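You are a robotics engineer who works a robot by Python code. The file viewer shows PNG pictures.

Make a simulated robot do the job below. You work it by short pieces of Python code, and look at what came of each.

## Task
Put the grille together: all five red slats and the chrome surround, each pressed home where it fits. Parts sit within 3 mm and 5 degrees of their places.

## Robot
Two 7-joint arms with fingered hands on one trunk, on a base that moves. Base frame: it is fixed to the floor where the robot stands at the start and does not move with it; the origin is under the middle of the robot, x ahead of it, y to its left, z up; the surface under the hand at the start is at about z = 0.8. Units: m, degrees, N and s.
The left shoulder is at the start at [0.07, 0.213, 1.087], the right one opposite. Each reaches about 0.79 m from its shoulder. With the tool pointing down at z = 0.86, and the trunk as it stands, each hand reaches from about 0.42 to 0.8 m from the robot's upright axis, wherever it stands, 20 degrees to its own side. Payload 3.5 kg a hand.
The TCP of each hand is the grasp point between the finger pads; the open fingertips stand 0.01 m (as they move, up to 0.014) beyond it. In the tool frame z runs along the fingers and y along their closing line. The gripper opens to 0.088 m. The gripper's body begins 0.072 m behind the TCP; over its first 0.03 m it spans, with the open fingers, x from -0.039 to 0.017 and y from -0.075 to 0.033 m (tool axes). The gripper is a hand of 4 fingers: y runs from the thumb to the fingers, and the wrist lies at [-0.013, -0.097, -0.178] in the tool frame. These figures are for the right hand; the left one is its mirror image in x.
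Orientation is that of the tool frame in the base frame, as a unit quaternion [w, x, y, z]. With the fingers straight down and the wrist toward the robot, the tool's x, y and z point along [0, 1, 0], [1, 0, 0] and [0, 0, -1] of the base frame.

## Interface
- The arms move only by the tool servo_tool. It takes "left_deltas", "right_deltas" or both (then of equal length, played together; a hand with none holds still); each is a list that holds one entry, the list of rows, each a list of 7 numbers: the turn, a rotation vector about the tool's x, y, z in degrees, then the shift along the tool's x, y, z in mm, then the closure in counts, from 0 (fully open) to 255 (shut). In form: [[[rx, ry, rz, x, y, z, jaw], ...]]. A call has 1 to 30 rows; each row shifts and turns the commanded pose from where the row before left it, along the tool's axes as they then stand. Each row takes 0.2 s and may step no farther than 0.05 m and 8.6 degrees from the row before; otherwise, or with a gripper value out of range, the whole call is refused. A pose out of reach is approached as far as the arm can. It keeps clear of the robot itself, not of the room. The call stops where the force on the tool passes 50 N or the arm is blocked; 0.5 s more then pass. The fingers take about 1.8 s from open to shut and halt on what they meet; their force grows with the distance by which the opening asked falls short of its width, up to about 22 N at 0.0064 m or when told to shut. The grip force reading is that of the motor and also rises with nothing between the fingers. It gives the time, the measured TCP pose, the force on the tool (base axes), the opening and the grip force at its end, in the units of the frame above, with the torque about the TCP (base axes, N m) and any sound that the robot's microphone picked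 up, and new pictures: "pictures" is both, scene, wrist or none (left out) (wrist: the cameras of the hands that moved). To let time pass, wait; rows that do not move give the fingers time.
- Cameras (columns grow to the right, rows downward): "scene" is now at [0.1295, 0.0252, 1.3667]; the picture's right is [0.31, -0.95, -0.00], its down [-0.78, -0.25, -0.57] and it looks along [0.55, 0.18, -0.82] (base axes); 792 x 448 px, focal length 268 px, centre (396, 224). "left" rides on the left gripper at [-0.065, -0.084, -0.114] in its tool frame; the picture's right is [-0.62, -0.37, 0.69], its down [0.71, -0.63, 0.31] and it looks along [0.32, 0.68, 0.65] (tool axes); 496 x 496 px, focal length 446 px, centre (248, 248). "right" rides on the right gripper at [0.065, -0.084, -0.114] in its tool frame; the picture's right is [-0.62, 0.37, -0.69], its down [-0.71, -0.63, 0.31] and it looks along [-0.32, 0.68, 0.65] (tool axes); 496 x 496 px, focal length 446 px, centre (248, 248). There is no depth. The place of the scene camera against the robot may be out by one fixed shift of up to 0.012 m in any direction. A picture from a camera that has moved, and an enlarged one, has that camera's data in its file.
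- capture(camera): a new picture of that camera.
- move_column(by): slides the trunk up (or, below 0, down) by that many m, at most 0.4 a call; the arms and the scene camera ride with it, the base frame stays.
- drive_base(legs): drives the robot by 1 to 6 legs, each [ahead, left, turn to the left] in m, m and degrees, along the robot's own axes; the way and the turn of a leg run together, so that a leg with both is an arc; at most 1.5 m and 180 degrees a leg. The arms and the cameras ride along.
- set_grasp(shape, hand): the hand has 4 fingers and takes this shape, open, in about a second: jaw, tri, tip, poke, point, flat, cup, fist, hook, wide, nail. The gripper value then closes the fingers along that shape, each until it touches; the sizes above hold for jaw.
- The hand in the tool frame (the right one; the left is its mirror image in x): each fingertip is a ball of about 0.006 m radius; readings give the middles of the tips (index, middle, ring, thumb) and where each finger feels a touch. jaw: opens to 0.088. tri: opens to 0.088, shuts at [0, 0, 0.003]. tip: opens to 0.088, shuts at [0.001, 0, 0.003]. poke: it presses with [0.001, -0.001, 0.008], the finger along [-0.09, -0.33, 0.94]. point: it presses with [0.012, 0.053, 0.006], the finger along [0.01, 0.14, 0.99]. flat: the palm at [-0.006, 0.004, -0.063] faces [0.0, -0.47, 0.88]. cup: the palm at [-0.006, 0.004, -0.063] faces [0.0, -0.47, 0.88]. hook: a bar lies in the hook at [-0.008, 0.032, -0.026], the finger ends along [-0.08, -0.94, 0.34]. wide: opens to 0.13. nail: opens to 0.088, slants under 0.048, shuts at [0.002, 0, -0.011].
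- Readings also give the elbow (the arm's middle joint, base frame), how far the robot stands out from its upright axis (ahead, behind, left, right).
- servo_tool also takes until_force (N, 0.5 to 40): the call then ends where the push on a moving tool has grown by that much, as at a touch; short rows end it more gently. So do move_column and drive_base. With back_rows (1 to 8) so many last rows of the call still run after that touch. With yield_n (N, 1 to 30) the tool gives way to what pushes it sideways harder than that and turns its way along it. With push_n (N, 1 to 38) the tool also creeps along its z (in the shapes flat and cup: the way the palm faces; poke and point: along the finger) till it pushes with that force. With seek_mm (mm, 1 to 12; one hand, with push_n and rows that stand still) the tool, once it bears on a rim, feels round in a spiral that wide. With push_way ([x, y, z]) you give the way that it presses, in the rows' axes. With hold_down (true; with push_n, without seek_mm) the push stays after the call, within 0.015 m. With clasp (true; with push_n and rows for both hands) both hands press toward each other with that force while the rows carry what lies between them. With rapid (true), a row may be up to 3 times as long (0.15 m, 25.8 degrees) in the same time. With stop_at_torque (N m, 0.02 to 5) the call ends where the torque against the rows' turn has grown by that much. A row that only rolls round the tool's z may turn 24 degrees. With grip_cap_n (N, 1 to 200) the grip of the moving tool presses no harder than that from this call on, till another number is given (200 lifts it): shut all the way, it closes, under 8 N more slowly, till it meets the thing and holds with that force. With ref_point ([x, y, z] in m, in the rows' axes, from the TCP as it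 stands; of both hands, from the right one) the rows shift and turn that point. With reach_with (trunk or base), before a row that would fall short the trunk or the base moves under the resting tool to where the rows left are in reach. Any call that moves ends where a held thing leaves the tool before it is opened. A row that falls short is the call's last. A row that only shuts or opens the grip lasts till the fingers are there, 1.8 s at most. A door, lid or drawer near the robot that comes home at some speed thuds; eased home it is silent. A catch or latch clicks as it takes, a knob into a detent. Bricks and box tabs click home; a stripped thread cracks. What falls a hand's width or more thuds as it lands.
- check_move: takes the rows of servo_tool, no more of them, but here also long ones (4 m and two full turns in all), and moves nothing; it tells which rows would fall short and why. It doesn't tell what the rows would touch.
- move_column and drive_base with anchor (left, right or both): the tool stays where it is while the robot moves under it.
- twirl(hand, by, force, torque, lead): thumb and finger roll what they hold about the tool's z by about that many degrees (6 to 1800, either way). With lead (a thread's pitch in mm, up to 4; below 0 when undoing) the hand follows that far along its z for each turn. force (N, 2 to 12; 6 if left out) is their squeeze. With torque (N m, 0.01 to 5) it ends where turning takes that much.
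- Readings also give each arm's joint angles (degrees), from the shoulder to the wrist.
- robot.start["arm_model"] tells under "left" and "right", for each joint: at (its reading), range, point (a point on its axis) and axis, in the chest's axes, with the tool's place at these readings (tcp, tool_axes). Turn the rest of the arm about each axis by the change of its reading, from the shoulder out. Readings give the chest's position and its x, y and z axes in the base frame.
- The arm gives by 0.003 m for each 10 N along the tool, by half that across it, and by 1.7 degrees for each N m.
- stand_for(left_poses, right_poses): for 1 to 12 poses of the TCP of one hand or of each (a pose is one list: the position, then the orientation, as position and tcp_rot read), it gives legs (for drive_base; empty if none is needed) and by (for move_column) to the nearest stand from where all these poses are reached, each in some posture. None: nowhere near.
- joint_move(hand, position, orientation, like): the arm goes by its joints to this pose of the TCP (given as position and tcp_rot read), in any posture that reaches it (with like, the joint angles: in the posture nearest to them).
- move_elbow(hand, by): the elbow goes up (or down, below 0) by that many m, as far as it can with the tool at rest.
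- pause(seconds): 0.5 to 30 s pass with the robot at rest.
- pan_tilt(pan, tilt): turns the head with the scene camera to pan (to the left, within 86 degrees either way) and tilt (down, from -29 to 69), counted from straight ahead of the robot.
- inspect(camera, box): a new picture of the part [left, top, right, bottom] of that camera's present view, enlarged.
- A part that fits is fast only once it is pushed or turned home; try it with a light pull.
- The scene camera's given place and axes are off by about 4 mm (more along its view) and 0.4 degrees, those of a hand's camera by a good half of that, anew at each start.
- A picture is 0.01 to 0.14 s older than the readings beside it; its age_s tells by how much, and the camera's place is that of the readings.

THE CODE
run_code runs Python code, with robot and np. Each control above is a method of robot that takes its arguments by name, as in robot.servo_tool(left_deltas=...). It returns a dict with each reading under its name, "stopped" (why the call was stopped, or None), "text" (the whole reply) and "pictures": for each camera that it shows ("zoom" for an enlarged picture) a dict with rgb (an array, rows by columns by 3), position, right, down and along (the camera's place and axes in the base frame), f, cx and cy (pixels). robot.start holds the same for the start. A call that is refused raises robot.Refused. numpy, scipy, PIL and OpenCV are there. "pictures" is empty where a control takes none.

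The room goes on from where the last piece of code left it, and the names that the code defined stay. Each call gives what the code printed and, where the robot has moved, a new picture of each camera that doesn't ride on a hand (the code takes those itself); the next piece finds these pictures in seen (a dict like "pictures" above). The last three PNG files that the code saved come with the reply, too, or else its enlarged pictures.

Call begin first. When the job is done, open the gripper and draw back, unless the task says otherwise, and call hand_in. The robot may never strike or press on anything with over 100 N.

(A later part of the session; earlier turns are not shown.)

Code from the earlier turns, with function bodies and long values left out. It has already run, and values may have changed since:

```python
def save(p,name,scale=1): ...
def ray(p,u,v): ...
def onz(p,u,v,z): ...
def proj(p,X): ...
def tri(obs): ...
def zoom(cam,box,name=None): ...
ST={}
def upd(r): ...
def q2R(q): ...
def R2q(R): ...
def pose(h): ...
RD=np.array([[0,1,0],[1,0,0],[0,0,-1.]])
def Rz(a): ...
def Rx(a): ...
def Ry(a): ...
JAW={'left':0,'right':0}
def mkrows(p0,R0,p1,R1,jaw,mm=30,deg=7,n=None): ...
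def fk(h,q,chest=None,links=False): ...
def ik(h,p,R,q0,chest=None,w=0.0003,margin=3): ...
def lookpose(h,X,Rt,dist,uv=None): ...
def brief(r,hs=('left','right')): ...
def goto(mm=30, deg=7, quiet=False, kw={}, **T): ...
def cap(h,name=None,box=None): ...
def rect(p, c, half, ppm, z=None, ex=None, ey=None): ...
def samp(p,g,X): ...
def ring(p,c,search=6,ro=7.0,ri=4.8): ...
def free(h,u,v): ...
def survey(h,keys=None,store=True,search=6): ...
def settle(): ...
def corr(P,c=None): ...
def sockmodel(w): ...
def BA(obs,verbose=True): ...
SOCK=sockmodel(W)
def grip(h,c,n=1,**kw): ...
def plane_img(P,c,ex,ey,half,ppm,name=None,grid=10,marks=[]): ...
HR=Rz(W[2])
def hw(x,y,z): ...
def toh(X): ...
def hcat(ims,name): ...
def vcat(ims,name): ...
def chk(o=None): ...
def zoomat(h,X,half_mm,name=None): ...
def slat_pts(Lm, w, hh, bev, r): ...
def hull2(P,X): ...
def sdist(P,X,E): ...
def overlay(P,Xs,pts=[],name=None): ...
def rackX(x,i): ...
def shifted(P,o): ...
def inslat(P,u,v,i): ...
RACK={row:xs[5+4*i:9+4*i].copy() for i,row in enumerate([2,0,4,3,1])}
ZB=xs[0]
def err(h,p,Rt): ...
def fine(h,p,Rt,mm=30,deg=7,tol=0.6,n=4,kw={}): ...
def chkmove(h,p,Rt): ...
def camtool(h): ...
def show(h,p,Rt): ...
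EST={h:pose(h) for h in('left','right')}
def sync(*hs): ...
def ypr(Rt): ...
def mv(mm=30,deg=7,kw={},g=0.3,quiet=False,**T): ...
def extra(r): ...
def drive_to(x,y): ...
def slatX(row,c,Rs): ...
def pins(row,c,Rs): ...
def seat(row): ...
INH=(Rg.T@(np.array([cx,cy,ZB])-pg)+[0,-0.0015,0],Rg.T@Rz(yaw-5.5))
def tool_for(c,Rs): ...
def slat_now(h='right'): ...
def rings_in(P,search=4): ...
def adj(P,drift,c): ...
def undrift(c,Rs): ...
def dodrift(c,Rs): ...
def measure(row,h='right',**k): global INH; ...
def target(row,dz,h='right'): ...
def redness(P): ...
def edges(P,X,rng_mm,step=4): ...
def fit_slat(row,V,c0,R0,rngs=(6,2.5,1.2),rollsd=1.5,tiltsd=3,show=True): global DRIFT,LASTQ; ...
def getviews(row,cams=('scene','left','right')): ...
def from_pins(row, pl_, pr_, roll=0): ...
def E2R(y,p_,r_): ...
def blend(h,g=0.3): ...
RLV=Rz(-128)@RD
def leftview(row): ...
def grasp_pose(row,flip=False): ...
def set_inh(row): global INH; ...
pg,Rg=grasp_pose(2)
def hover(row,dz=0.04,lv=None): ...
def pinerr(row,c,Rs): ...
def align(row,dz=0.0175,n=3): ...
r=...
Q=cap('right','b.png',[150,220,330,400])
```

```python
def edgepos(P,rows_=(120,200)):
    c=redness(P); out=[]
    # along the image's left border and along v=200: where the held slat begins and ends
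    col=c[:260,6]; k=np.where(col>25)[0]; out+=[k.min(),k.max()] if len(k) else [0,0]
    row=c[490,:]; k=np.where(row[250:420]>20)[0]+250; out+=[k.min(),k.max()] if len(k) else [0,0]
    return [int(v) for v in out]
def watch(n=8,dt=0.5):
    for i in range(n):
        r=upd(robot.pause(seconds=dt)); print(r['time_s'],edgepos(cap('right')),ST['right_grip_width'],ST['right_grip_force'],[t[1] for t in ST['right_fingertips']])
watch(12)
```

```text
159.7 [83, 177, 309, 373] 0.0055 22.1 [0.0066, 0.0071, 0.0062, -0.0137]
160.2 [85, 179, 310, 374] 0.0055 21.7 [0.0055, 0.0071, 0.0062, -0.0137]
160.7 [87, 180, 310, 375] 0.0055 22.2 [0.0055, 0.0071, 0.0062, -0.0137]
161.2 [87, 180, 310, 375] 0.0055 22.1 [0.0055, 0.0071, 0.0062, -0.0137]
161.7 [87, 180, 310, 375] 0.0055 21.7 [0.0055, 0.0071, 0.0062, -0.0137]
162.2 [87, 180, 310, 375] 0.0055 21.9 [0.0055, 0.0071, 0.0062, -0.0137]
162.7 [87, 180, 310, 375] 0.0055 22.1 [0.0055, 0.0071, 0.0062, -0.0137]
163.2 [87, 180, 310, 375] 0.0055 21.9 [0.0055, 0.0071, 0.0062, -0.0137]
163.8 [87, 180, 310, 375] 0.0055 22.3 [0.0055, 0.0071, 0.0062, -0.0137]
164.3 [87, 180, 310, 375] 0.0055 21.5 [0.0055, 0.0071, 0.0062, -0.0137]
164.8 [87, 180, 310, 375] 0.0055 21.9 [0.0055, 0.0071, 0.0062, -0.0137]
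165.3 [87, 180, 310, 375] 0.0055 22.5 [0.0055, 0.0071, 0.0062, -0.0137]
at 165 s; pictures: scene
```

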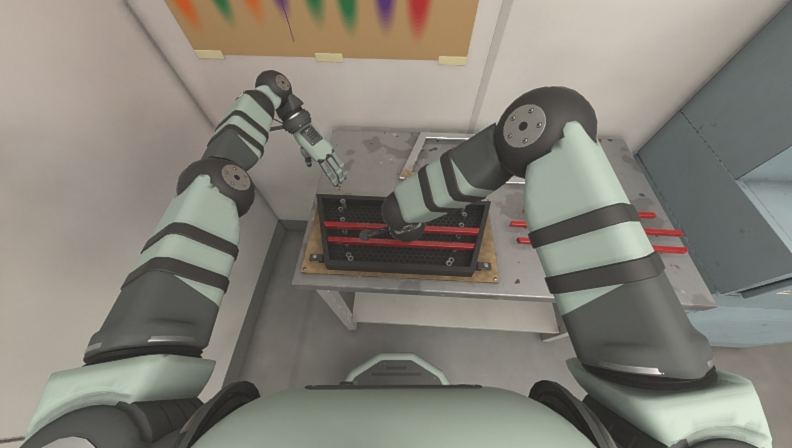

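```python
c,Rs=measure(2,rngs=(5,2,1.2),show=False)
e=align(2,dz=0.016); print(edgepos(cap('right'))); watch(3)
```

```text
rings [4, 3, 5, 0, 2] edges [153, 165, 140, 197, 243] med 0.13 drift [-0.32 -0.08 -0.24  0.03] cam [ 0.3 -0.1  0.3 -0.  -0.   0.   0.1 -0.  -0.1  0.  -0.   0.  -0.  -0.2  0.1 -0.   0.   0. ] bias,dL [-0.26 -0.39 -0.31  0.84]
pin ball - socket mouth (mm): L [0.5 0.2 9.2] R [0.6 0.2 9.5] slat ypr [ 0.01 -2.3  -0.06]
in hand [-6.1 -3.2 13.3]
rings [4, 3, 5, 0, 2] edges [156, 178, 137, 198, 242] med 0.12 drift [-0.17 -0.12 -0.17  0.04] cam [ 0.4 -0.2  0.3 -0.   0.   0.1  0.2 -0.2 -0.   0.   0.   0.   0.  -0.1  0.1 -0.   0.   0. ] bias,dL [-0.18 -0.38 -0.29  0.78]
pin ball - socket mouth (mm): L [ 1.9 -0.2  7.6] R [-2.1 -0.2  7.1] slat ypr [-0.74  0.37  0.1 ]
in hand [-6.3 -3.4 13.4]
rings [4, 3, 5, 0, 2] edges [155, 178, 136, 199, 242] med 0.13 drift [ 0.07 -0.09 -0.08  0.06] cam [ 0.4 -0.3  0.4 -0.   0.   0.1  0.5 -0.4  0.   0.1  0.  -0.1 -0.1 -0.   0.1 -0.   0.   0.1] bias,dL [-0.21 -0.38 -0.29  0.82]
pin ball - socket mouth (mm): L [-1.6 -0.6  7.7] R [-0.2 -0.6  7.4] slat ypr [0.27 0.42 0.06]
in hand [-6.9 -4.5 13.4]
rings [4, 3, 5, 1, 2] edges [156, 176, 139, 200, 243] med 0.13 drift [-0.18 -0.19  0.05  0.04] cam [ 0.6 -0.2  0.4 -0.   0.   0.1  0.8 -0.2 -0.5  0.   0.1 -0.  -0.  -0.1  0.3 -0.   0.   0. ] bias,dL [-0.2  -0.38 -0.3   0.83]
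pin ball - socket mouth (mm): L [0.8 0.6 8. ] R [-0.4  0.6  7.6] slat ypr [-0.21 -0.12  0.07]
in hand [-6.2 -4.  13.1]
[82, 176, 309, 373]
169.2 [82, 176, 309, 373] 0.0054 22.1 [0.0074, 0.0071, 0.0076, -0.0141]
169.7 [81, 176, 309, 373] 0.0054 21.7 [0.0074, 0.0071, 0.0076, -0.0141]
170.2 [82, 176, 309, 373] 0.0054 22.4 [0.0074, 0.0071, 0.0076, -0.0141]
at 170 s; pictures: scene, a.png, b.png
```

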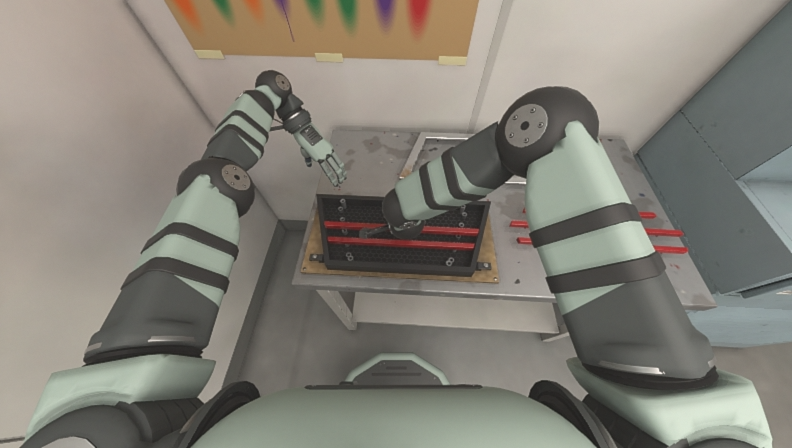

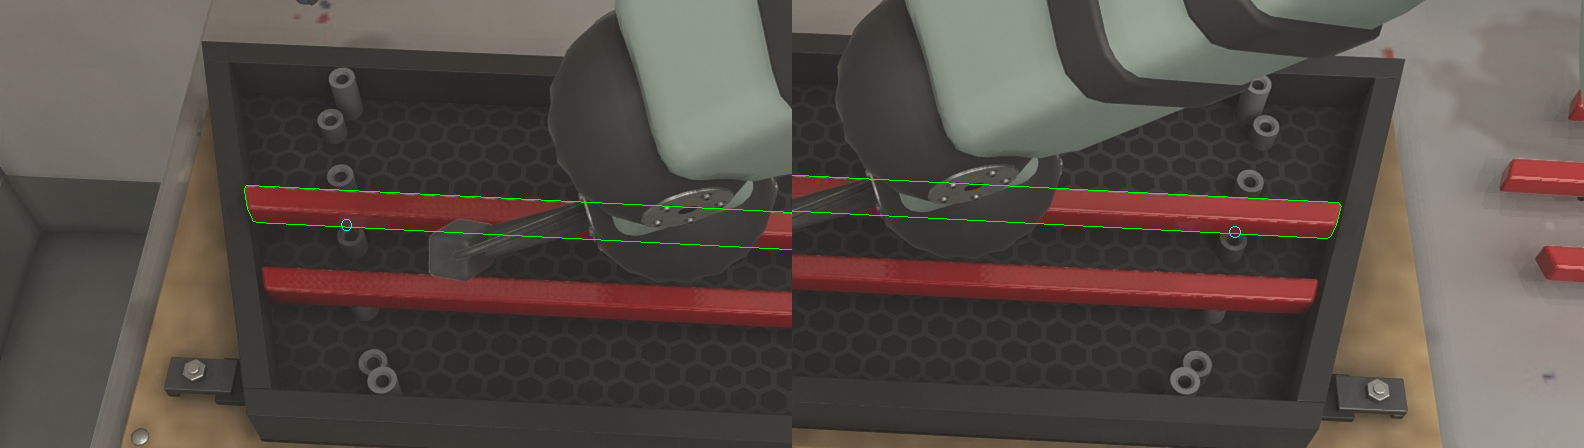

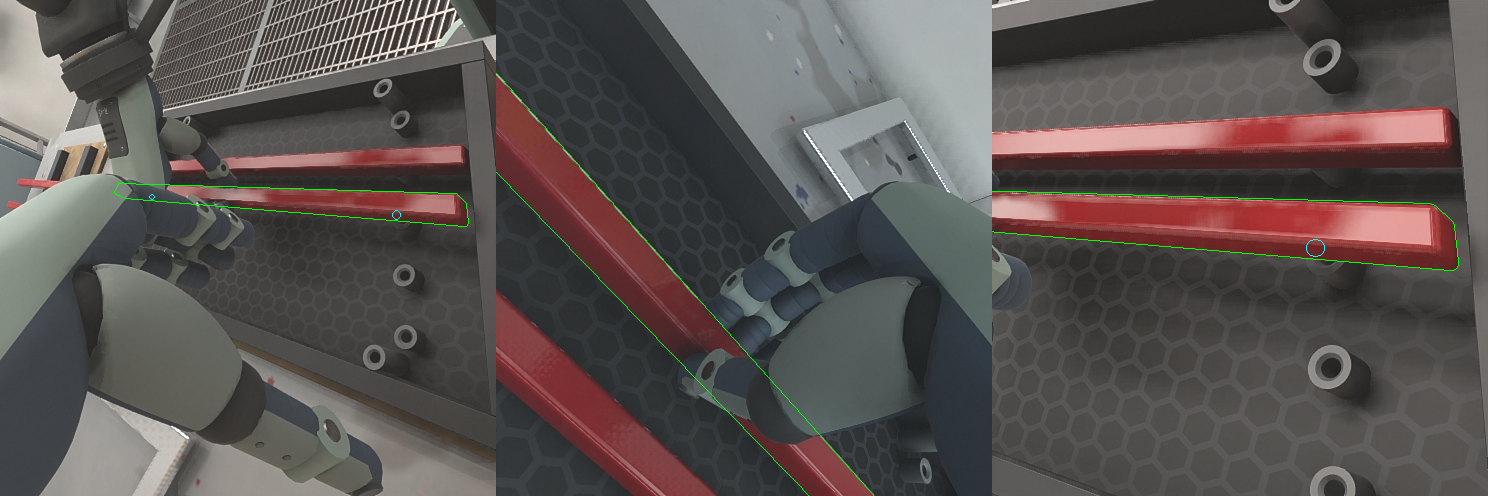

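```python
def down(row,dz,mm=1.5,uf=7):
    c,Rs=seat(row); c,_=undrift(c+[0,0,dz],Rs); p,Rt=EST['right']
    return mv(right=(c-Rt@INH[0],Rt),mm=mm,g=0.0,kw=dict(until_force=uf))
def look(row,guess=-3,show=True):
    V=getviews(row); c,Rs=fit_slat(row,V,*from_pins(row,[0,0,guess],[0,0,guess]),rngs=(6,2.5,1.2),show=show); return pinerr(row,c,Rs)
down(2,0.009);down(2,0.0055); e=look(2)
```

```text
right p [0.5391 0.5325 0.8498] ypr [-0.36  0.3   0.82] dev [-0.6 -0.2  0.7] [-0.29  0.15 -0.38] F [-0.7, -0.41, 1.2] M [0.0, 0.03, -0.07] w 0.0053
right p [0.5391 0.5325 0.8463] ypr [-0.36  0.3   0.82] dev [ 0.8 -0.7  2.7] [-0.2   0.09 -0.41] F [-1.2, -0.13, 5.19] M [-0.01, 0.05, -0.06] w 0.0053
rings [4, 3, 5, 0, 2] edges [153, 172, 126, 196, 230] med 0.14 drift [-0.72 -0.18 -0.21  0.04] cam [ 0.3 -0.5  0.3  0.   0.   0.1  0.1 -0.  -0.1  0.  -0.  -0.  -0.  -0.4  0.3  0.   0.   0. ] bias,dL [-0.17 -0.35 -0.29  0.78]
pin ball - socket mouth (mm): L [ 0.1  0.3 -0.4] R [ 0.4  0.3 -0.8] slat ypr [0.06 0.5  0.08]
at 174 s; pictures: scene, a.png, b.png
```

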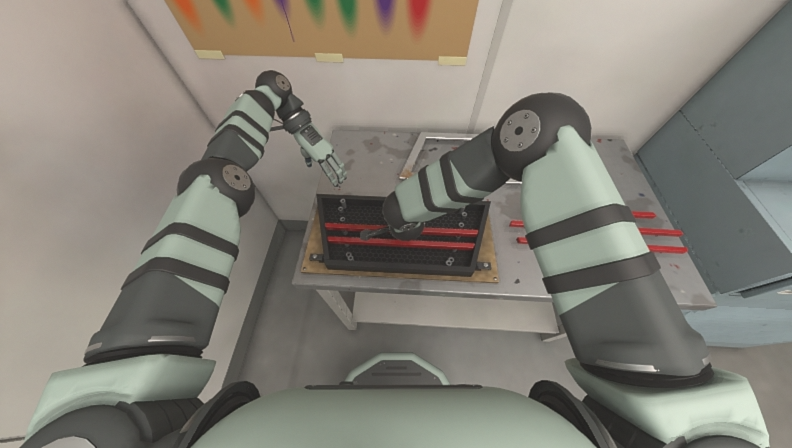

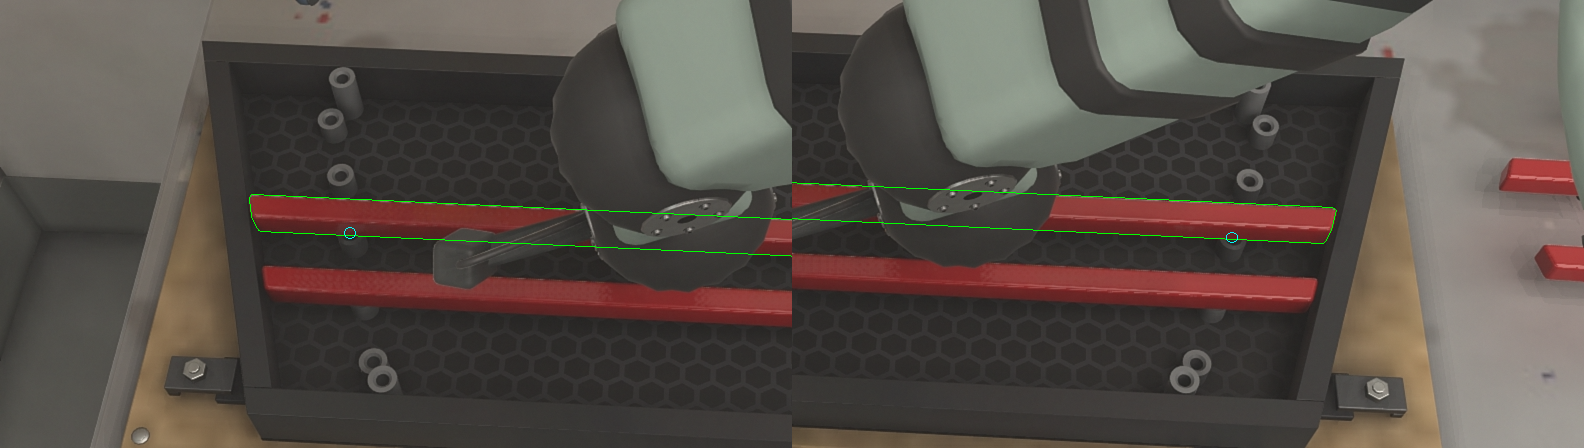

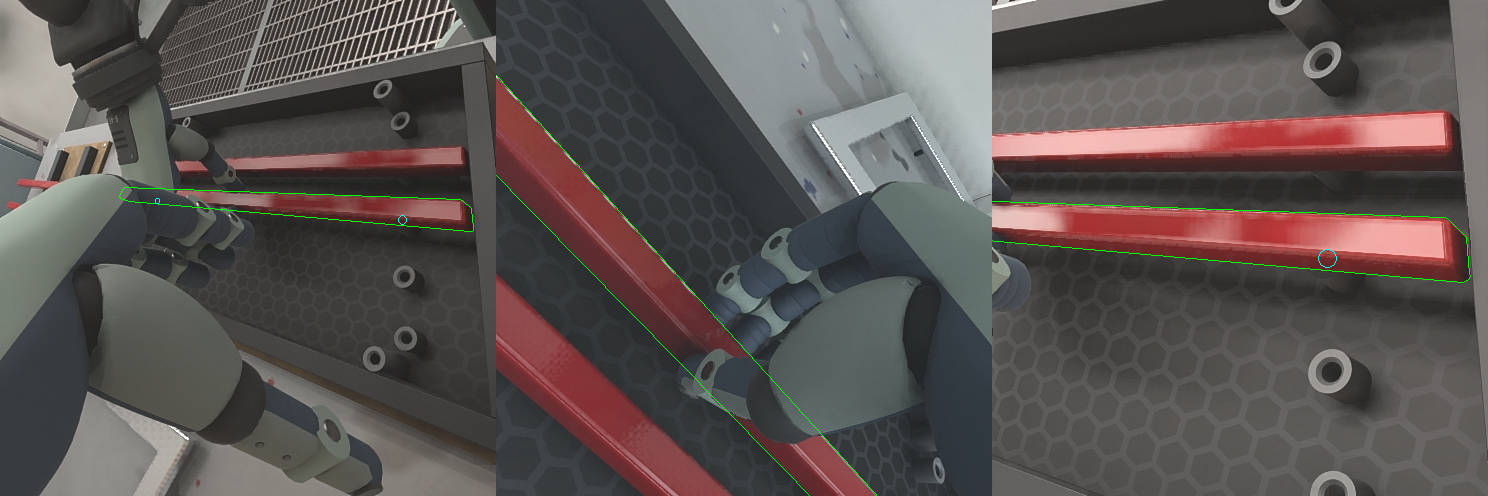

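```python
def press(n=8,fmax=22,step=0.002,h='right'):
    heard=False
    for i in range(n):
        p,Rt=EST[h]; F=np.array(ST[h+'_mean force']); lat=np.clip(F[:2]*0.00012,-0.0004,0.0004)
        r=mv(mm=1.0,g=0.0,kw=dict(until_force=10),**{h:(p+[lat[0],lat[1],-step],Rt)})
        if r.get('heard') or ST.get('_h'): heard=True
        if r['stopped'] or heard or ST[h+'_mean force'][2]>fmax: break
    return heard
def settle():
    r=upd(robot.pause(seconds=0.5)); ST['_h']=r.get('heard')
    if ST['_h']: print('  heard in pause:',ST['_h'])
    return r
print(press()); e=look(2,-8)
```

```text
right p [0.5389 0.5325 0.8443] ypr [-0.36  0.3   0.82] dev [-0.6 -0.2  3.8] [-0.28  0.04 -0.36] F [-1.99, -2.09, 8.18] M [0.01, 0.07, -0.07] w 0.0053
right p [0.5387 0.5322 0.8423] ypr [-0.36  0.3   0.82] dev [ 0.4 -0.4  2.9] [-0.26  0.02 -0.38] F [-2.72, -2.15, 9.76] M [-0.01, 0.1, -0.04] w 0.0053
right p [0.5384 0.532  0.8403] ypr [-0.36  0.3   0.82] dev [0.1 0.4 4.8] [-0.31 -0.06 -0.33] F [-1.06, -0.33, 11.18] M [-0.01, 0.07, -0.07] w 0.0053
right p [0.5382 0.5319 0.8383] ypr [-0.36  0.3   0.82] dev [ 0.5 -0.4  6. ] [-0.35 -0.16 -0.27] F [-1.55, -1.5, 13.31] M [-0.07, 0.06, 0.01] w 0.0057
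right p [0.5381 0.5318 0.8363] ypr [-0.36  0.3   0.82] dev [ 1.1 -0.6  5.6] [-0.28 -0.19 -0.3 ] F [-1.96, -0.59, 15.95] M [-0.02, 0.11, 0.03] w 0.0057
right p [0.5378 0.5317 0.8343] ypr [-0.36  0.3   0.82] dev [1.2 0.6 6.9] [-0.25 -0.26 -0.24] F [-2.49, -0.55, 16.11] M [-0.05, 0.1, 0.01] w 0.0056
right p [0.5375 0.5316 0.8323] ypr [-0.36  0.3   0.82] dev [ 1.5 -0.2  7.9] [-0.24 -0.22 -0.25] F [-0.27, -0.77, 15.86] M [-0.01, 0.05, 0.02] w 0.0056
  stop: None {'heard': 'snap'}
True
rings [4, 3, 5, 0, 2] edges [143, 163, 120, 179, 230] med 0.12 drift [-0.74 -0.16 -0.07 -0.  ] cam [ 0.1 -0.6  0.   0.  -0.   0.  -0.   0.1 -0.1 -0.  -0.   0.   0.  -0.4  0.5  0.  -0.   0. ] bias,dL [-0.14 -0.32 -0.33  0.34]
pin ball - socket mouth (mm): L [ 0.  -0.1 -8.5] R [ 0.1 -0.1 -8.6] slat ypr [ 0.01 -0.15  0.02]
at 183 s; pictures: scene, a.png, b.png
```

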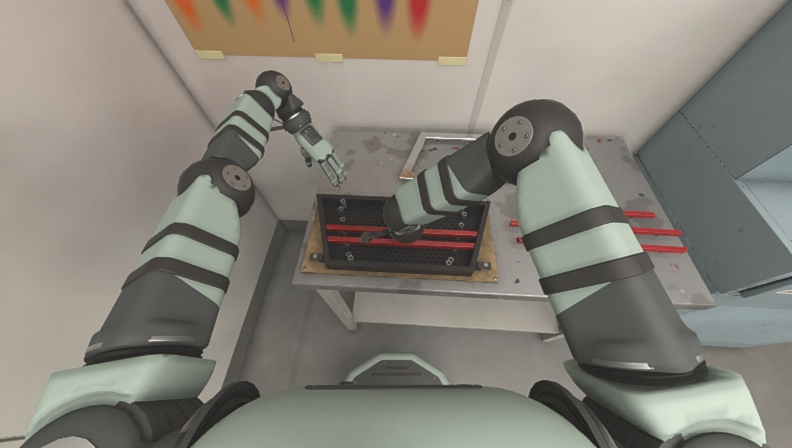

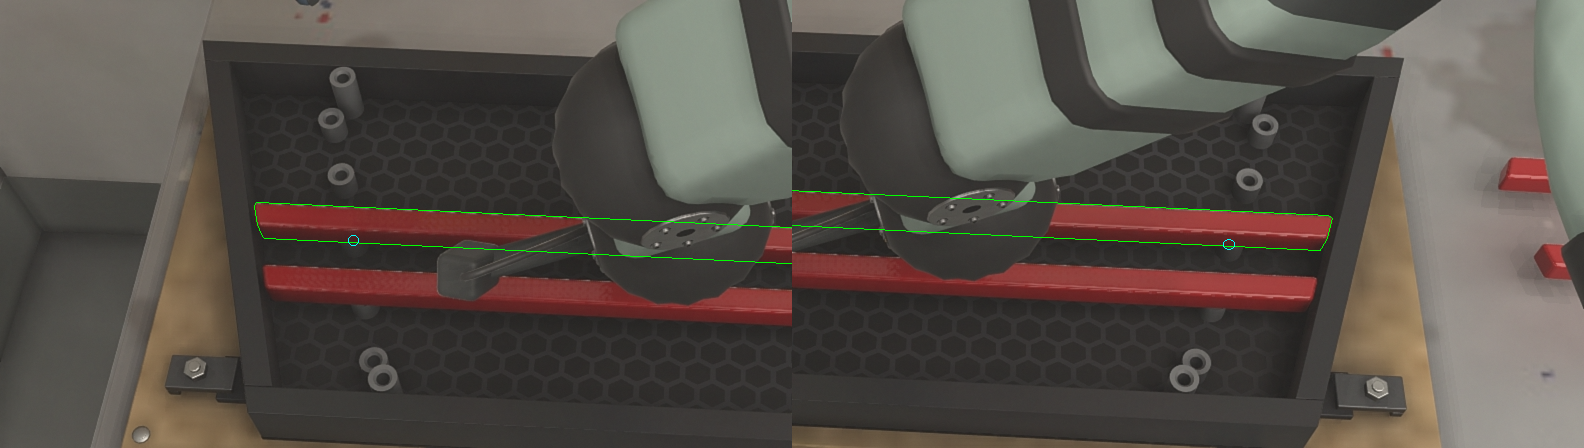

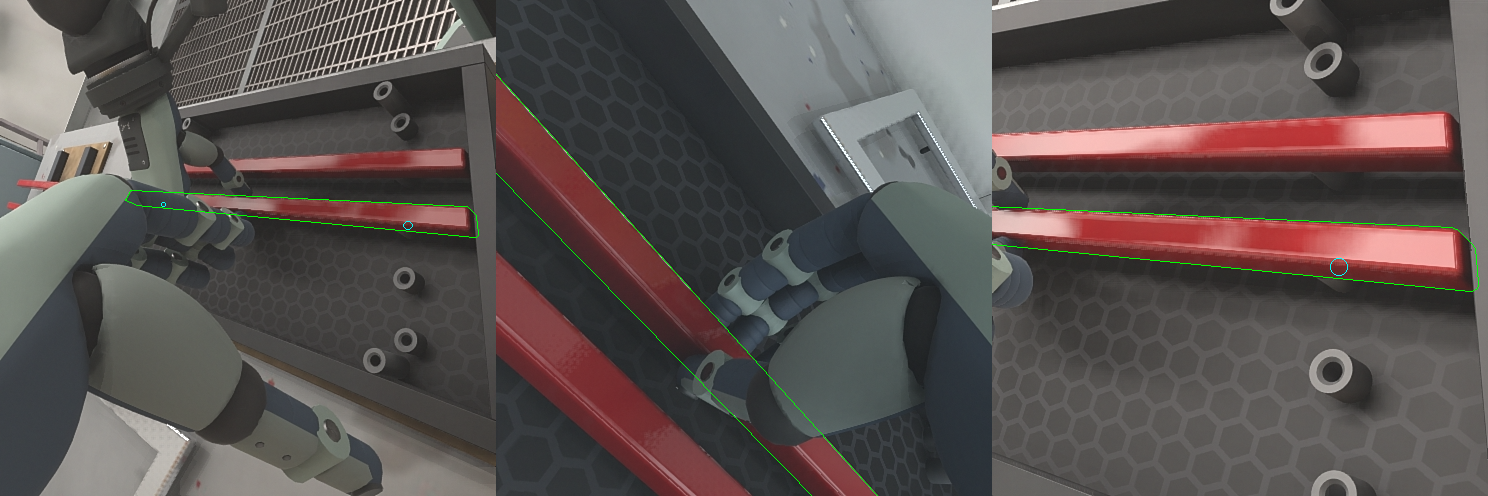

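```python
def pull_release(row,opn=200,h='right',up=0.03):
    p,Rt=EST[h]; d=0.005
    for i in range(9):
        mv(mm=1.5,g=0.0,quiet=True,**{h:(p+[0,0,d],Rt)}); Fz=ST[h+'_mean force'][2]; print('  up %.1f Fz %.1f z %.4f'%(d*1000,Fz,ST[h+'_position'][2]))
        if Fz<-3: break
        d+=0.0015
    mv(mm=1.5,g=0.0,quiet=True,**{h:(p+[0,0,d-0.001],Rt)})
    r=grip(h,opn); print(extra(r),ST[h+'_ft_force'])
    mv(mm=4,g=0.5,**{h:(p+[0,0,d+up],Rt)})
pull_release(2)
mv(right=(np.array([0.55,0.42,0.96]),RD),mm=30,g=0.5)
V=getviews(2,('scene','left')); c,Rs=fit_slat(2,V,*seat(2),rngs=(3,1.2),show=False)
mv(left=(EST['left'][0]+[-0.03,0.0,0.07],RLV),quiet=True)
drive_to(0.04,0.17)
def approach(row,flip=False):
    pg,Rg=grasp_pose(row,flip)
    if JAW['right']!=168: grip('right',168)
    mv(right=(pg+[0,0,0.04],Rg),g=0.5)
    mv(right=(pg+[0,0,0.014],Rg),mm=10,g=0.5)
    mv(right=(pg+[0,0,0.004],Rg),mm=5,g=0.5,kw=dict(until_force=4))
    mv(right=(pg,Rg),mm=5,kw=dict(until_force=4))
    cx,cy,yaw,Lm=RACK[row]
    Q=cap('right'); overlay(corr(Q),[slatX(row,np.array([cx,cy,ZB]),Rz(yaw))],name='c.png')
    return pg,Rg
pg,Rg=approach(3)
```

```text
right p [0.5375 0.5316 0.8373] ypr [-0.36  0.3   0.82] dev [1.2 0.7 3.5] [-0.3  -0.12 -0.27] F [1.53, 0.39, 7.24] M [-0.01, 0.02, 0.02] w 0.0052
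  up 5.0 Fz 7.2 z 0.8405
  up 6.5 Fz 5.5 z 0.8406
  up 8.0 Fz 3.3 z 0.8408
  up 9.5 Fz -1.1 z 0.8406
  up 11.0 Fz -2.9 z 0.8407
right p [0.5375 0.5316 0.8448] ypr [-0.36  0.3   0.82] dev [ 0.2  0.  -3.6] [-0.32  0.16 -0.18] F [3.49, 1.24, -5.08] M [0.02, -0.04, 0.04] w 0.0058
  up 12.5 Fz -5.1 z 0.8409
right 200 w 0.0185 gf 0.1 [[0.0048, 0.0147, 0.0043], [-0.0091, 0.014, 0.0025], [-0.0241, 0.0159, -0.0001], [-0.0004, -0.0173, 0.0031]] {}
{} [0.3, 0.0, 0.2]
right p [0.5383 0.5317 0.8741] ypr [-0.52  0.34  0.71] dev [ 1.6  0.1 -1.5] [-0.23  0.09 -0.31] F [0.1, 0.03, 0.17] M [0.02, 0.01, 0.03] w 0.0187
right p [0.5495 0.4202 0.96  ] ypr [-0.    0.21  0.07] dev [-1.   0.5 -0. ] [ 0.14  0.42 -0.01] F [-0.08, -0.16, 0.08] M [0.03, 0.04, -0.02] w 0.0187
rings [4, 4, 5, 2] edges [270, 272, 133, 234] med 0.14 drift [-0.77 -0.09 -0.22  0.  ] cam [ 0.4 -0.7  0.   0.1  0.1  0.1  0.2 -0.4  0.4  0.   0.   0. ] bias,dL [ 0.   -0.4   0.73]
pin ball - socket mouth (mm): L [-0.4 -0.  -8.5] R [-0.2 -0.  -8.6] slat ypr [0.03 0.79 0.03]
base [0.0371, 0.165, 0.5] None {} [0.5948 0.3453 1.0297] [0.5441 0.0449 0.9601]
right 168 w 0.0283 gf 0.1 [[0.0053, 0.0209, 0.0044], [-0.01, 0.0216, 0.0038], [-0.0229, 0.0213, 0.0003], [-0.0016, -0.0207, 0.0029]] {}
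right p [0.4936 0.0066 0.8769] ypr [ 1.15  0.02 -0.01] dev [ 1.   1.7 -0.3] [-0.02  0.04  0.18] F [0.09, 0.25, -0.08] M [-0.03, -0.04, 0.02] w 0.0283
right p [0.4926 0.007  0.851 ] ypr [ 1.16  0.01 -0.03] dev [-1.   2.4 -0. ] [-0.05  0.02  0.2 ] F [-0.11, 0.22, -0.17] M [-0.02, 0.01, 0.03] w 0.0283
right p [0.4935 0.0061 0.8414] ypr [ 1.18  0.02 -0.02] dev [0.9 0.6 0.7] [-0.05  0.04  0.23] F [-0.12, -0.4, -0.02] M [0.0, 0.02, -0.01] w 0.0283
right p [0.4933 0.0061 0.8369] ypr [ 0.98  0.02 -0.01] dev [ 0.8  1.2 -0.5] [-0.03  0.05 -0.27] F [0.08, 0.06, -0.04] M [-0.03, 0.01, -0.04] w 0.0283
at 209 s; pictures: scene, c.png
```

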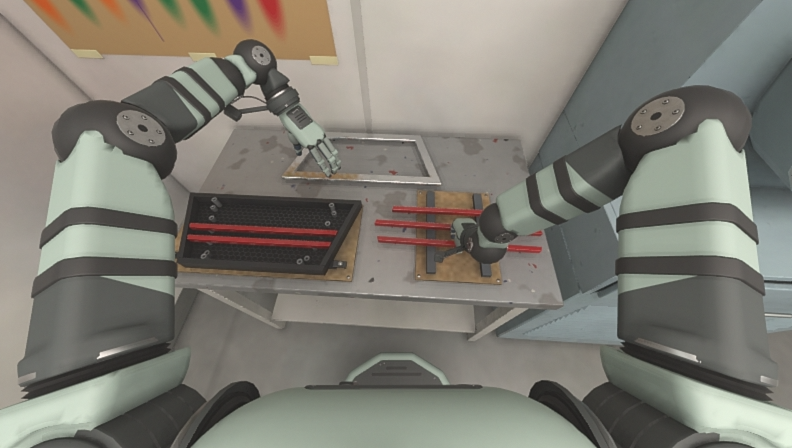

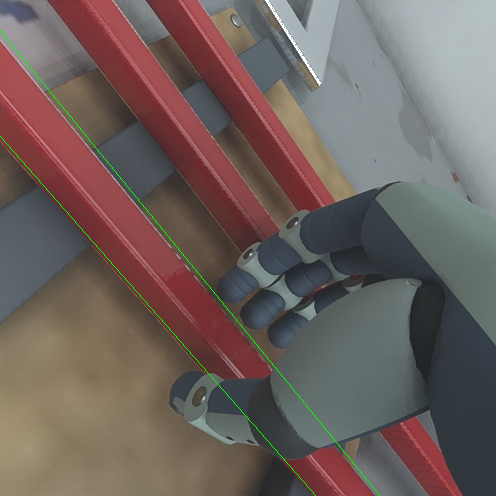

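```python
def take(row,pg,Rg):
    r=grip('right',255); print(extra(r)); set_inh(row)
    global INH
    INH=(INH[0]+[-0.001,-0.002,0.001],INH[1])
    mv(right=(pg+[0,0,0.035],Rg),mm=8,quiet=True)
    print(ST['right_grip_width'])
    Q=cap('right'); overlay(corr(Q),[slatX(row,*slat_now())],name='c.png')
take(3,pg,Rg)
mv(right=(np.array([0.54,0.05,0.925]),Rz(2)@RD),mm=20)
drive_to(0.07,0.55)
print(chkmove('left',leftview(3),RLV))
hover(3,lv=(leftview(3),RLV))
watch(3)
c,Rs=measure(3,rngs=(8,4,2,1.2))
```

```text
right 255 w 0.0063 gf 22.3 [[0.0051, 0.0089, 0.0035], [-0.0095, 0.0082, 0.0036], [-0.0233, 0.0068, 0.0002], [0.0001, -0.0136, 0.0034]] {'right_touch': [[0.0059, 0.0058, 0.0042], [-0.0096, 0.003, 0.0044], [-0.0217, 0.0014, 0.0005], [0.0003, -0.0103, 0.0036]]}
{}
0.0039
right p [0.5402 0.0495 0.9251] ypr [ 1.93 -0.08 -0.04] dev [ 0.6 -1.8  0.4] [-0.12 -0.27 -0.23] F [0.21, -0.21, -0.68] M [0.0, -0.03, 0.04] w 0.0039
base [0.0761, 0.5408, -0.3] None {} [0.6333 0.717  1.0292] [0.5758 0.4201 0.9246]
left hand would fall short: row 2 (row 2: the arm is stretched; short by 0.004 m and 0.0 degrees; the last pose is in reach with the trunk moved by -0.05 m; with reach_with the robot looks for a place from which the rows are in reach)
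left fingertips at the last pose, as now bent (base frame): [[0.634, 0.695, 0.959], [0.644, 0.686, 0.958], [0.655, 0.677, 0.961], [0.699, 0.77, 0.96]]
right p [0.5745 0.5297 0.881 ] ypr [ 1.99 -0.03  0.  ] dev [0.1 0.1 0. ] [ 0.03 -0.09  0.06] F [-0.05, 0.3, -0.77] M [0.02, 0.02, -0.03] w 0.0029
left p [0.6684 0.73   0.9631] ypr [-128.2     0.04    0.01] dev [0.6 0.  3.1] [ 0.02 -0.03 -0.2 ] F [-0.04, -0.15, 0.43] M [-0.02, 0.02, 0.03] w 0.0878
  stop: None {'left hand out of reach, approached as far as the arm can': 'row 6 (row 6: the arm is stretched; short by 0.004 m and 0.0 degrees)'}
224.2 [55, 156, 303, 366] 0.0029 22.1 [0.0081, 0.0078, 0.0055, -0.0133]
224.7 [53, 155, 302, 365] 0.0025 22.2 [0.0081, 0.008, 0.0055, -0.0133]
225.2 [53, 155, 302, 365] 0.0025 22.3 [0.0081, 0.008, 0.0055, -0.0133]
rings [3, 3, 5, 0, 3] edges [169, 191, 74, 210, 122] med 0.08 drift [0.11 0.1  0.13 0.07] cam [ 0.4 -0.8  0.   0.1  0.1  0.1  0.6 -0.5  0.1  0.1  0.1 -0.1  0.1  0.   0.2 -0.   0.   0.1] bias,dL [-0.26 -0.35 -0.24  0.35]
pin ball - socket mouth (mm): L [ 0.5 -0.8 33.3] R [ 2.4 -0.8 32.1] slat ypr [0.31 0.44 0.2 ]
in hand [-6.6 -2.7 12.1]
at 225 s; pictures: scene, c.png, a.png, b.png
```

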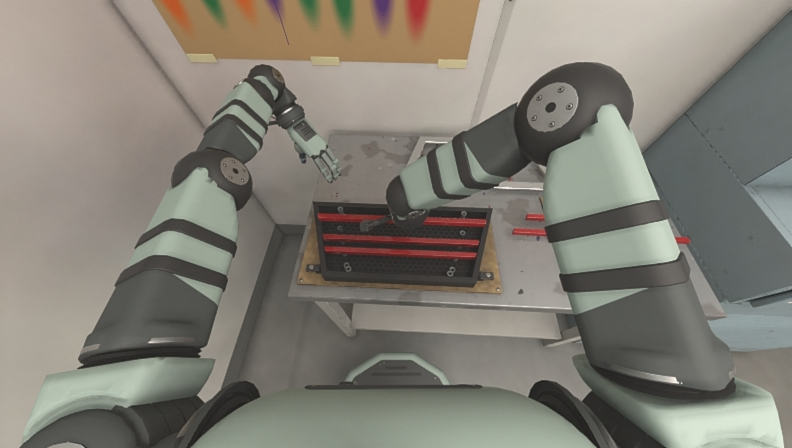

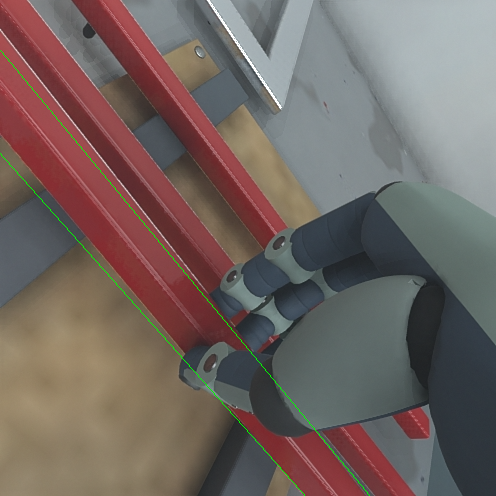

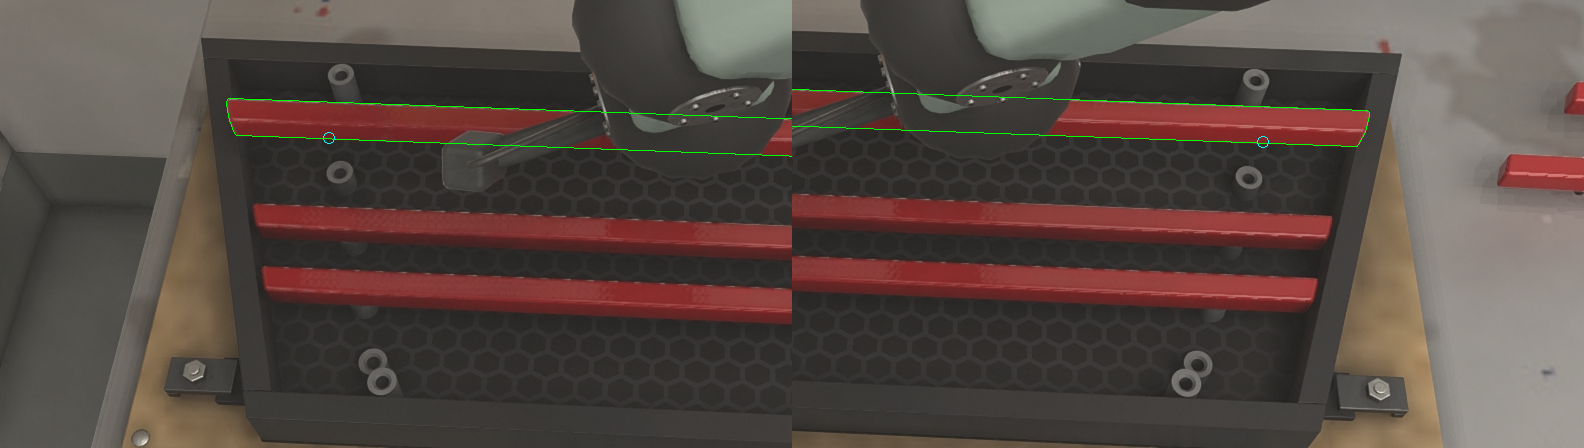

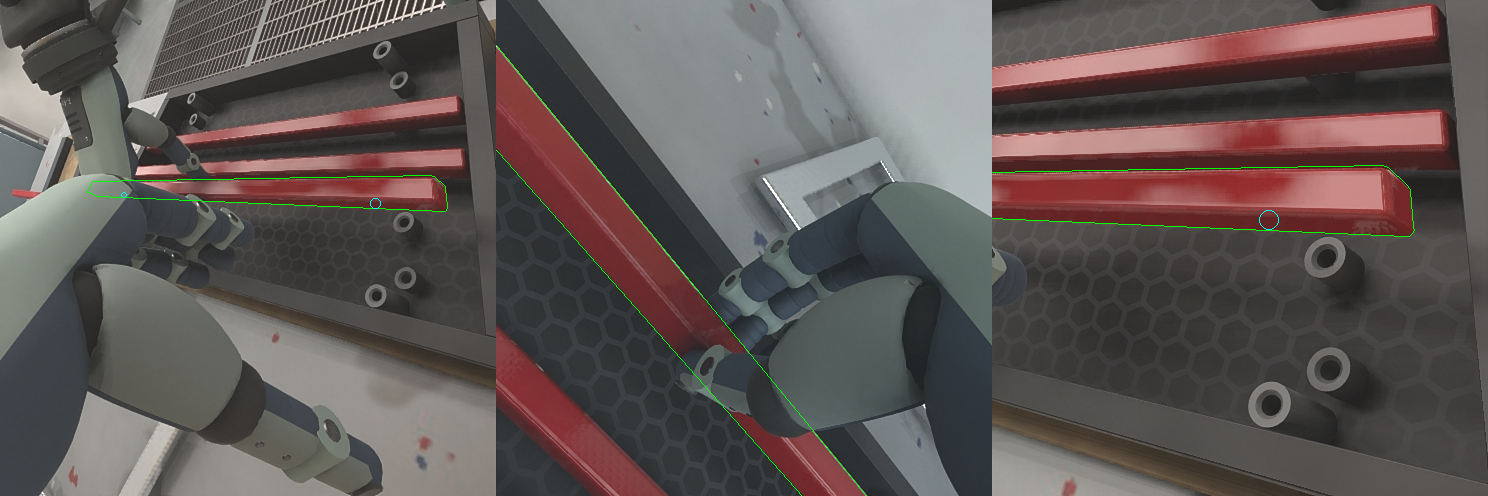

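```python
def insert(row,n=5):
    for i in range(n):
        mv(right=target(row,0.016),mm=6,deg=2,g=0.0,quiet=True)
        c,Rs=measure(row,rngs=(5,2,1.2)); e=pinerr(row,c,Rs)
        if abs(e[:,:2]).max()<1.0 and abs(e[0,2]-e[1,2])<2.5: break
    else:
        print('not aligned'); return None
    down(row,0.009); down(row,0.0055); return look(row,-1)
e=insert(3)
```

```text
rings [3, 3, 4, 0, 2] edges [165, 178, 142, 207, 243] med 0.12 drift [0.17 0.23 0.18 0.05] cam [ 0.5 -1.2 -0.1  0.   0.1  0.1  1.  -0.7  0.1  0.   0.   0.   0.3  0.   0.3 -0.   0.   0.1] bias,dL [-0.13 -0.34 -0.33  0.35]
pin ball - socket mouth (mm): L [-1.6  0.5  7.6] R [-0.9  0.5  7.1] slat ypr [0.11 0.82 0.1 ]
in hand [-6.1 -3.9 12.2]
rings [3, 3, 4, 0, 2] edges [171, 181, 137, 207, 240] med 0.11 drift [-0.17  0.37  0.12  0.08] cam [ 0.3 -0.8 -0.2  0.   0.   0.1  0.3 -0.3  0.1  0.   0.  -0.1  0.2 -0.1  0.3 -0.   0.   0.1] bias,dL [-0.15 -0.3  -0.33  0.35]
pin ball - socket mouth (mm): L [ 0.5 -1.2  5.7] R [ 1.1 -1.2  7.9] slat ypr [ 0.11  0.08 -0.38]
in hand [-7.5 -2.9 12.8]
rings [3, 3, 4, 0, 2] edges [174, 177, 142, 206, 244] med 0.12 drift [0.13 0.19 0.19 0.03] cam [ 0.5 -1.2 -0.   0.   0.1  0.1  0.9 -0.6  0.1  0.   0.   0.   0.2  0.   0.2 -0.   0.   0. ] bias,dL [-0.14 -0.36 -0.34  0.35]
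pin ball - socket mouth (mm): L [-0.5  0.7  8.4] R [0.4 0.7 7.9] slat ypr [0.16 0.38 0.09]
in hand [-6.6 -3.1 12.1]
right p [0.5731 0.5306 0.8487] ypr [ 1.46 -1.37 -0.03] dev [ 0.3 -1.4  1.2] [-0.17  0.26  0.09] F [-0.69, 0.08, 0.97] M [0.04, -0.03, 0.02] w 0.0025
right p [0.5731 0.5306 0.8452] ypr [ 1.46 -1.37 -0.03] dev [ 0.3 -0.1  2.5] [-0.13  0.18 -0.01] F [-1.41, 0.17, 4.22] M [-0.01, 0.06, -0.04] w 0.0031
rings [3, 3, 4, 0, 2] edges [171, 180, 126, 204, 233] med 0.13 drift [ 0.22 -0.38  0.29  0.03] cam [-0.2 -0.3 -0.1  0.  -0.   0.1  0.2 -0.2  0.   0.   0.  -0.  -0.   0.   0.2 -0.   0.   0. ] bias,dL [-0.1  -0.33 -0.31  0.28]
pin ball - socket mouth (mm): L [-0.  -0.8 -0.5] R [ 0.2 -0.8 -0.8] slat ypr [0.04 0.82 0.05]
at 233 s; pictures: scene, a.png, b.png
```

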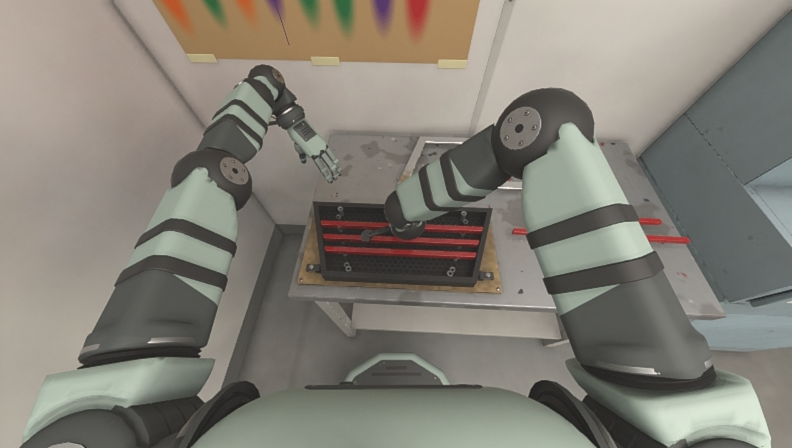

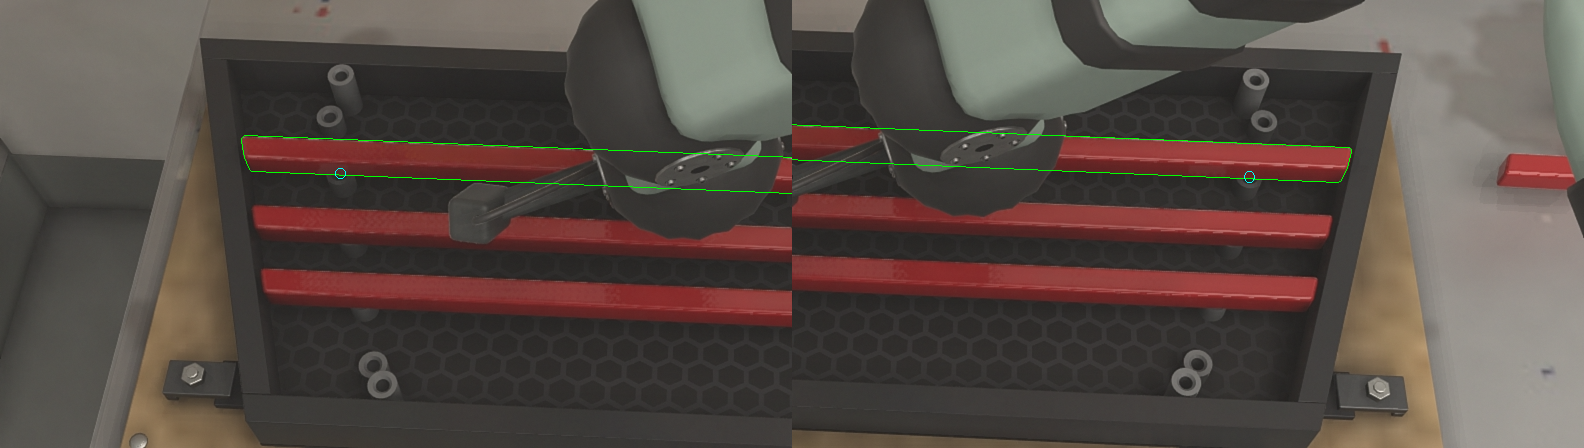

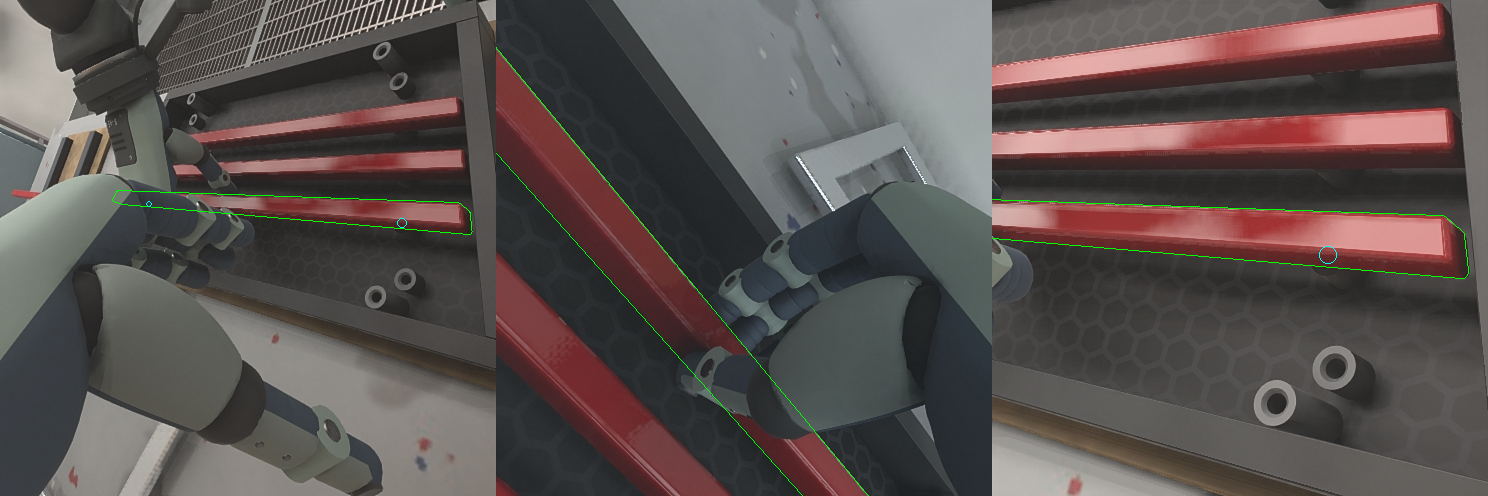

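```python
ok=press(n=9); e=look(3,-8); print(ok)
```

```text
right p [0.5729 0.5306 0.8432] ypr [ 1.46 -1.37 -0.03] dev [ 1.2 -0.3  3.1] [-0.13  0.16  0.01] F [-2.03, 0.69, 5.81] M [-0.01, 0.05, -0.06] w 0.0028
right p [0.5727 0.5307 0.8412] ypr [ 1.46 -1.37 -0.03] dev [ 1.2 -0.4  4.4] [-0.15  0.25 -0.06] F [-2.0, 0.15, 7.59] M [0.0, 0.08, 0.0] w 0.0035
right p [0.5725 0.5307 0.8392] ypr [ 1.46 -1.37 -0.03] dev [ 1.1 -0.5  4.8] [-0.15  0.06 -0.  ] F [-1.47, 0.29, 9.83] M [0.0, 0.07, -0.03] w 0.0036
right p [0.5723 0.5307 0.8372] ypr [ 1.46 -1.37 -0.03] dev [ 2.2 -0.6  6. ] [-0.15 -0.01 -0.  ] F [-1.75, 0.19, 12.33] M [-0.05, 0.05, -0.01] w 0.0032
right p [0.5721 0.5308 0.8352] ypr [ 1.46 -1.37 -0.03] dev [ 2.  -0.1  6.3] [-0.17 -0.12 -0.02] F [-0.54, 0.16, 12.42] M [-0.04, 0.05, -0.01] w 0.0032
right p [0.572  0.5308 0.8332] ypr [ 1.46 -1.37 -0.03] dev [ 2.1 -0.1  7.9] [-0.17 -0.17 -0.03] F [-0.55, -0.2, 15.96] M [-0.05, 0.06, 0.0] w 0.0032
right p [0.5719 0.5307 0.8312] ypr [ 1.46 -1.37 -0.03] dev [ 2.7 -0.6  8.4] [-0.13 -0.16  0.02] F [-2.45, -0.97, 16.2] M [-0.05, 0.09, -0.01] w 0.0032
  stop: None {'heard': 'snap'}
rings [3, 3, 4, 0, 2] edges [170, 175, 122, 171, 230] med 0.12 drift [-0.87  0.36  0.04  0.01] cam [-0.1 -0.3 -0.8  0.1  0.   0.  -0.5  0.4 -0.1 -0.  -0.  -0.   0.3 -0.4  0.6  0.   0.   0. ] bias,dL [-0.14 -0.31 -0.34 -0.02]
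pin ball - socket mouth (mm): L [-0.  -0.5 -8.4] R [-0.1 -0.5 -8.4] slat ypr [-0.02  0.16 -0.01]
True
at 242 s; pictures: scene, a.png, b.png
```

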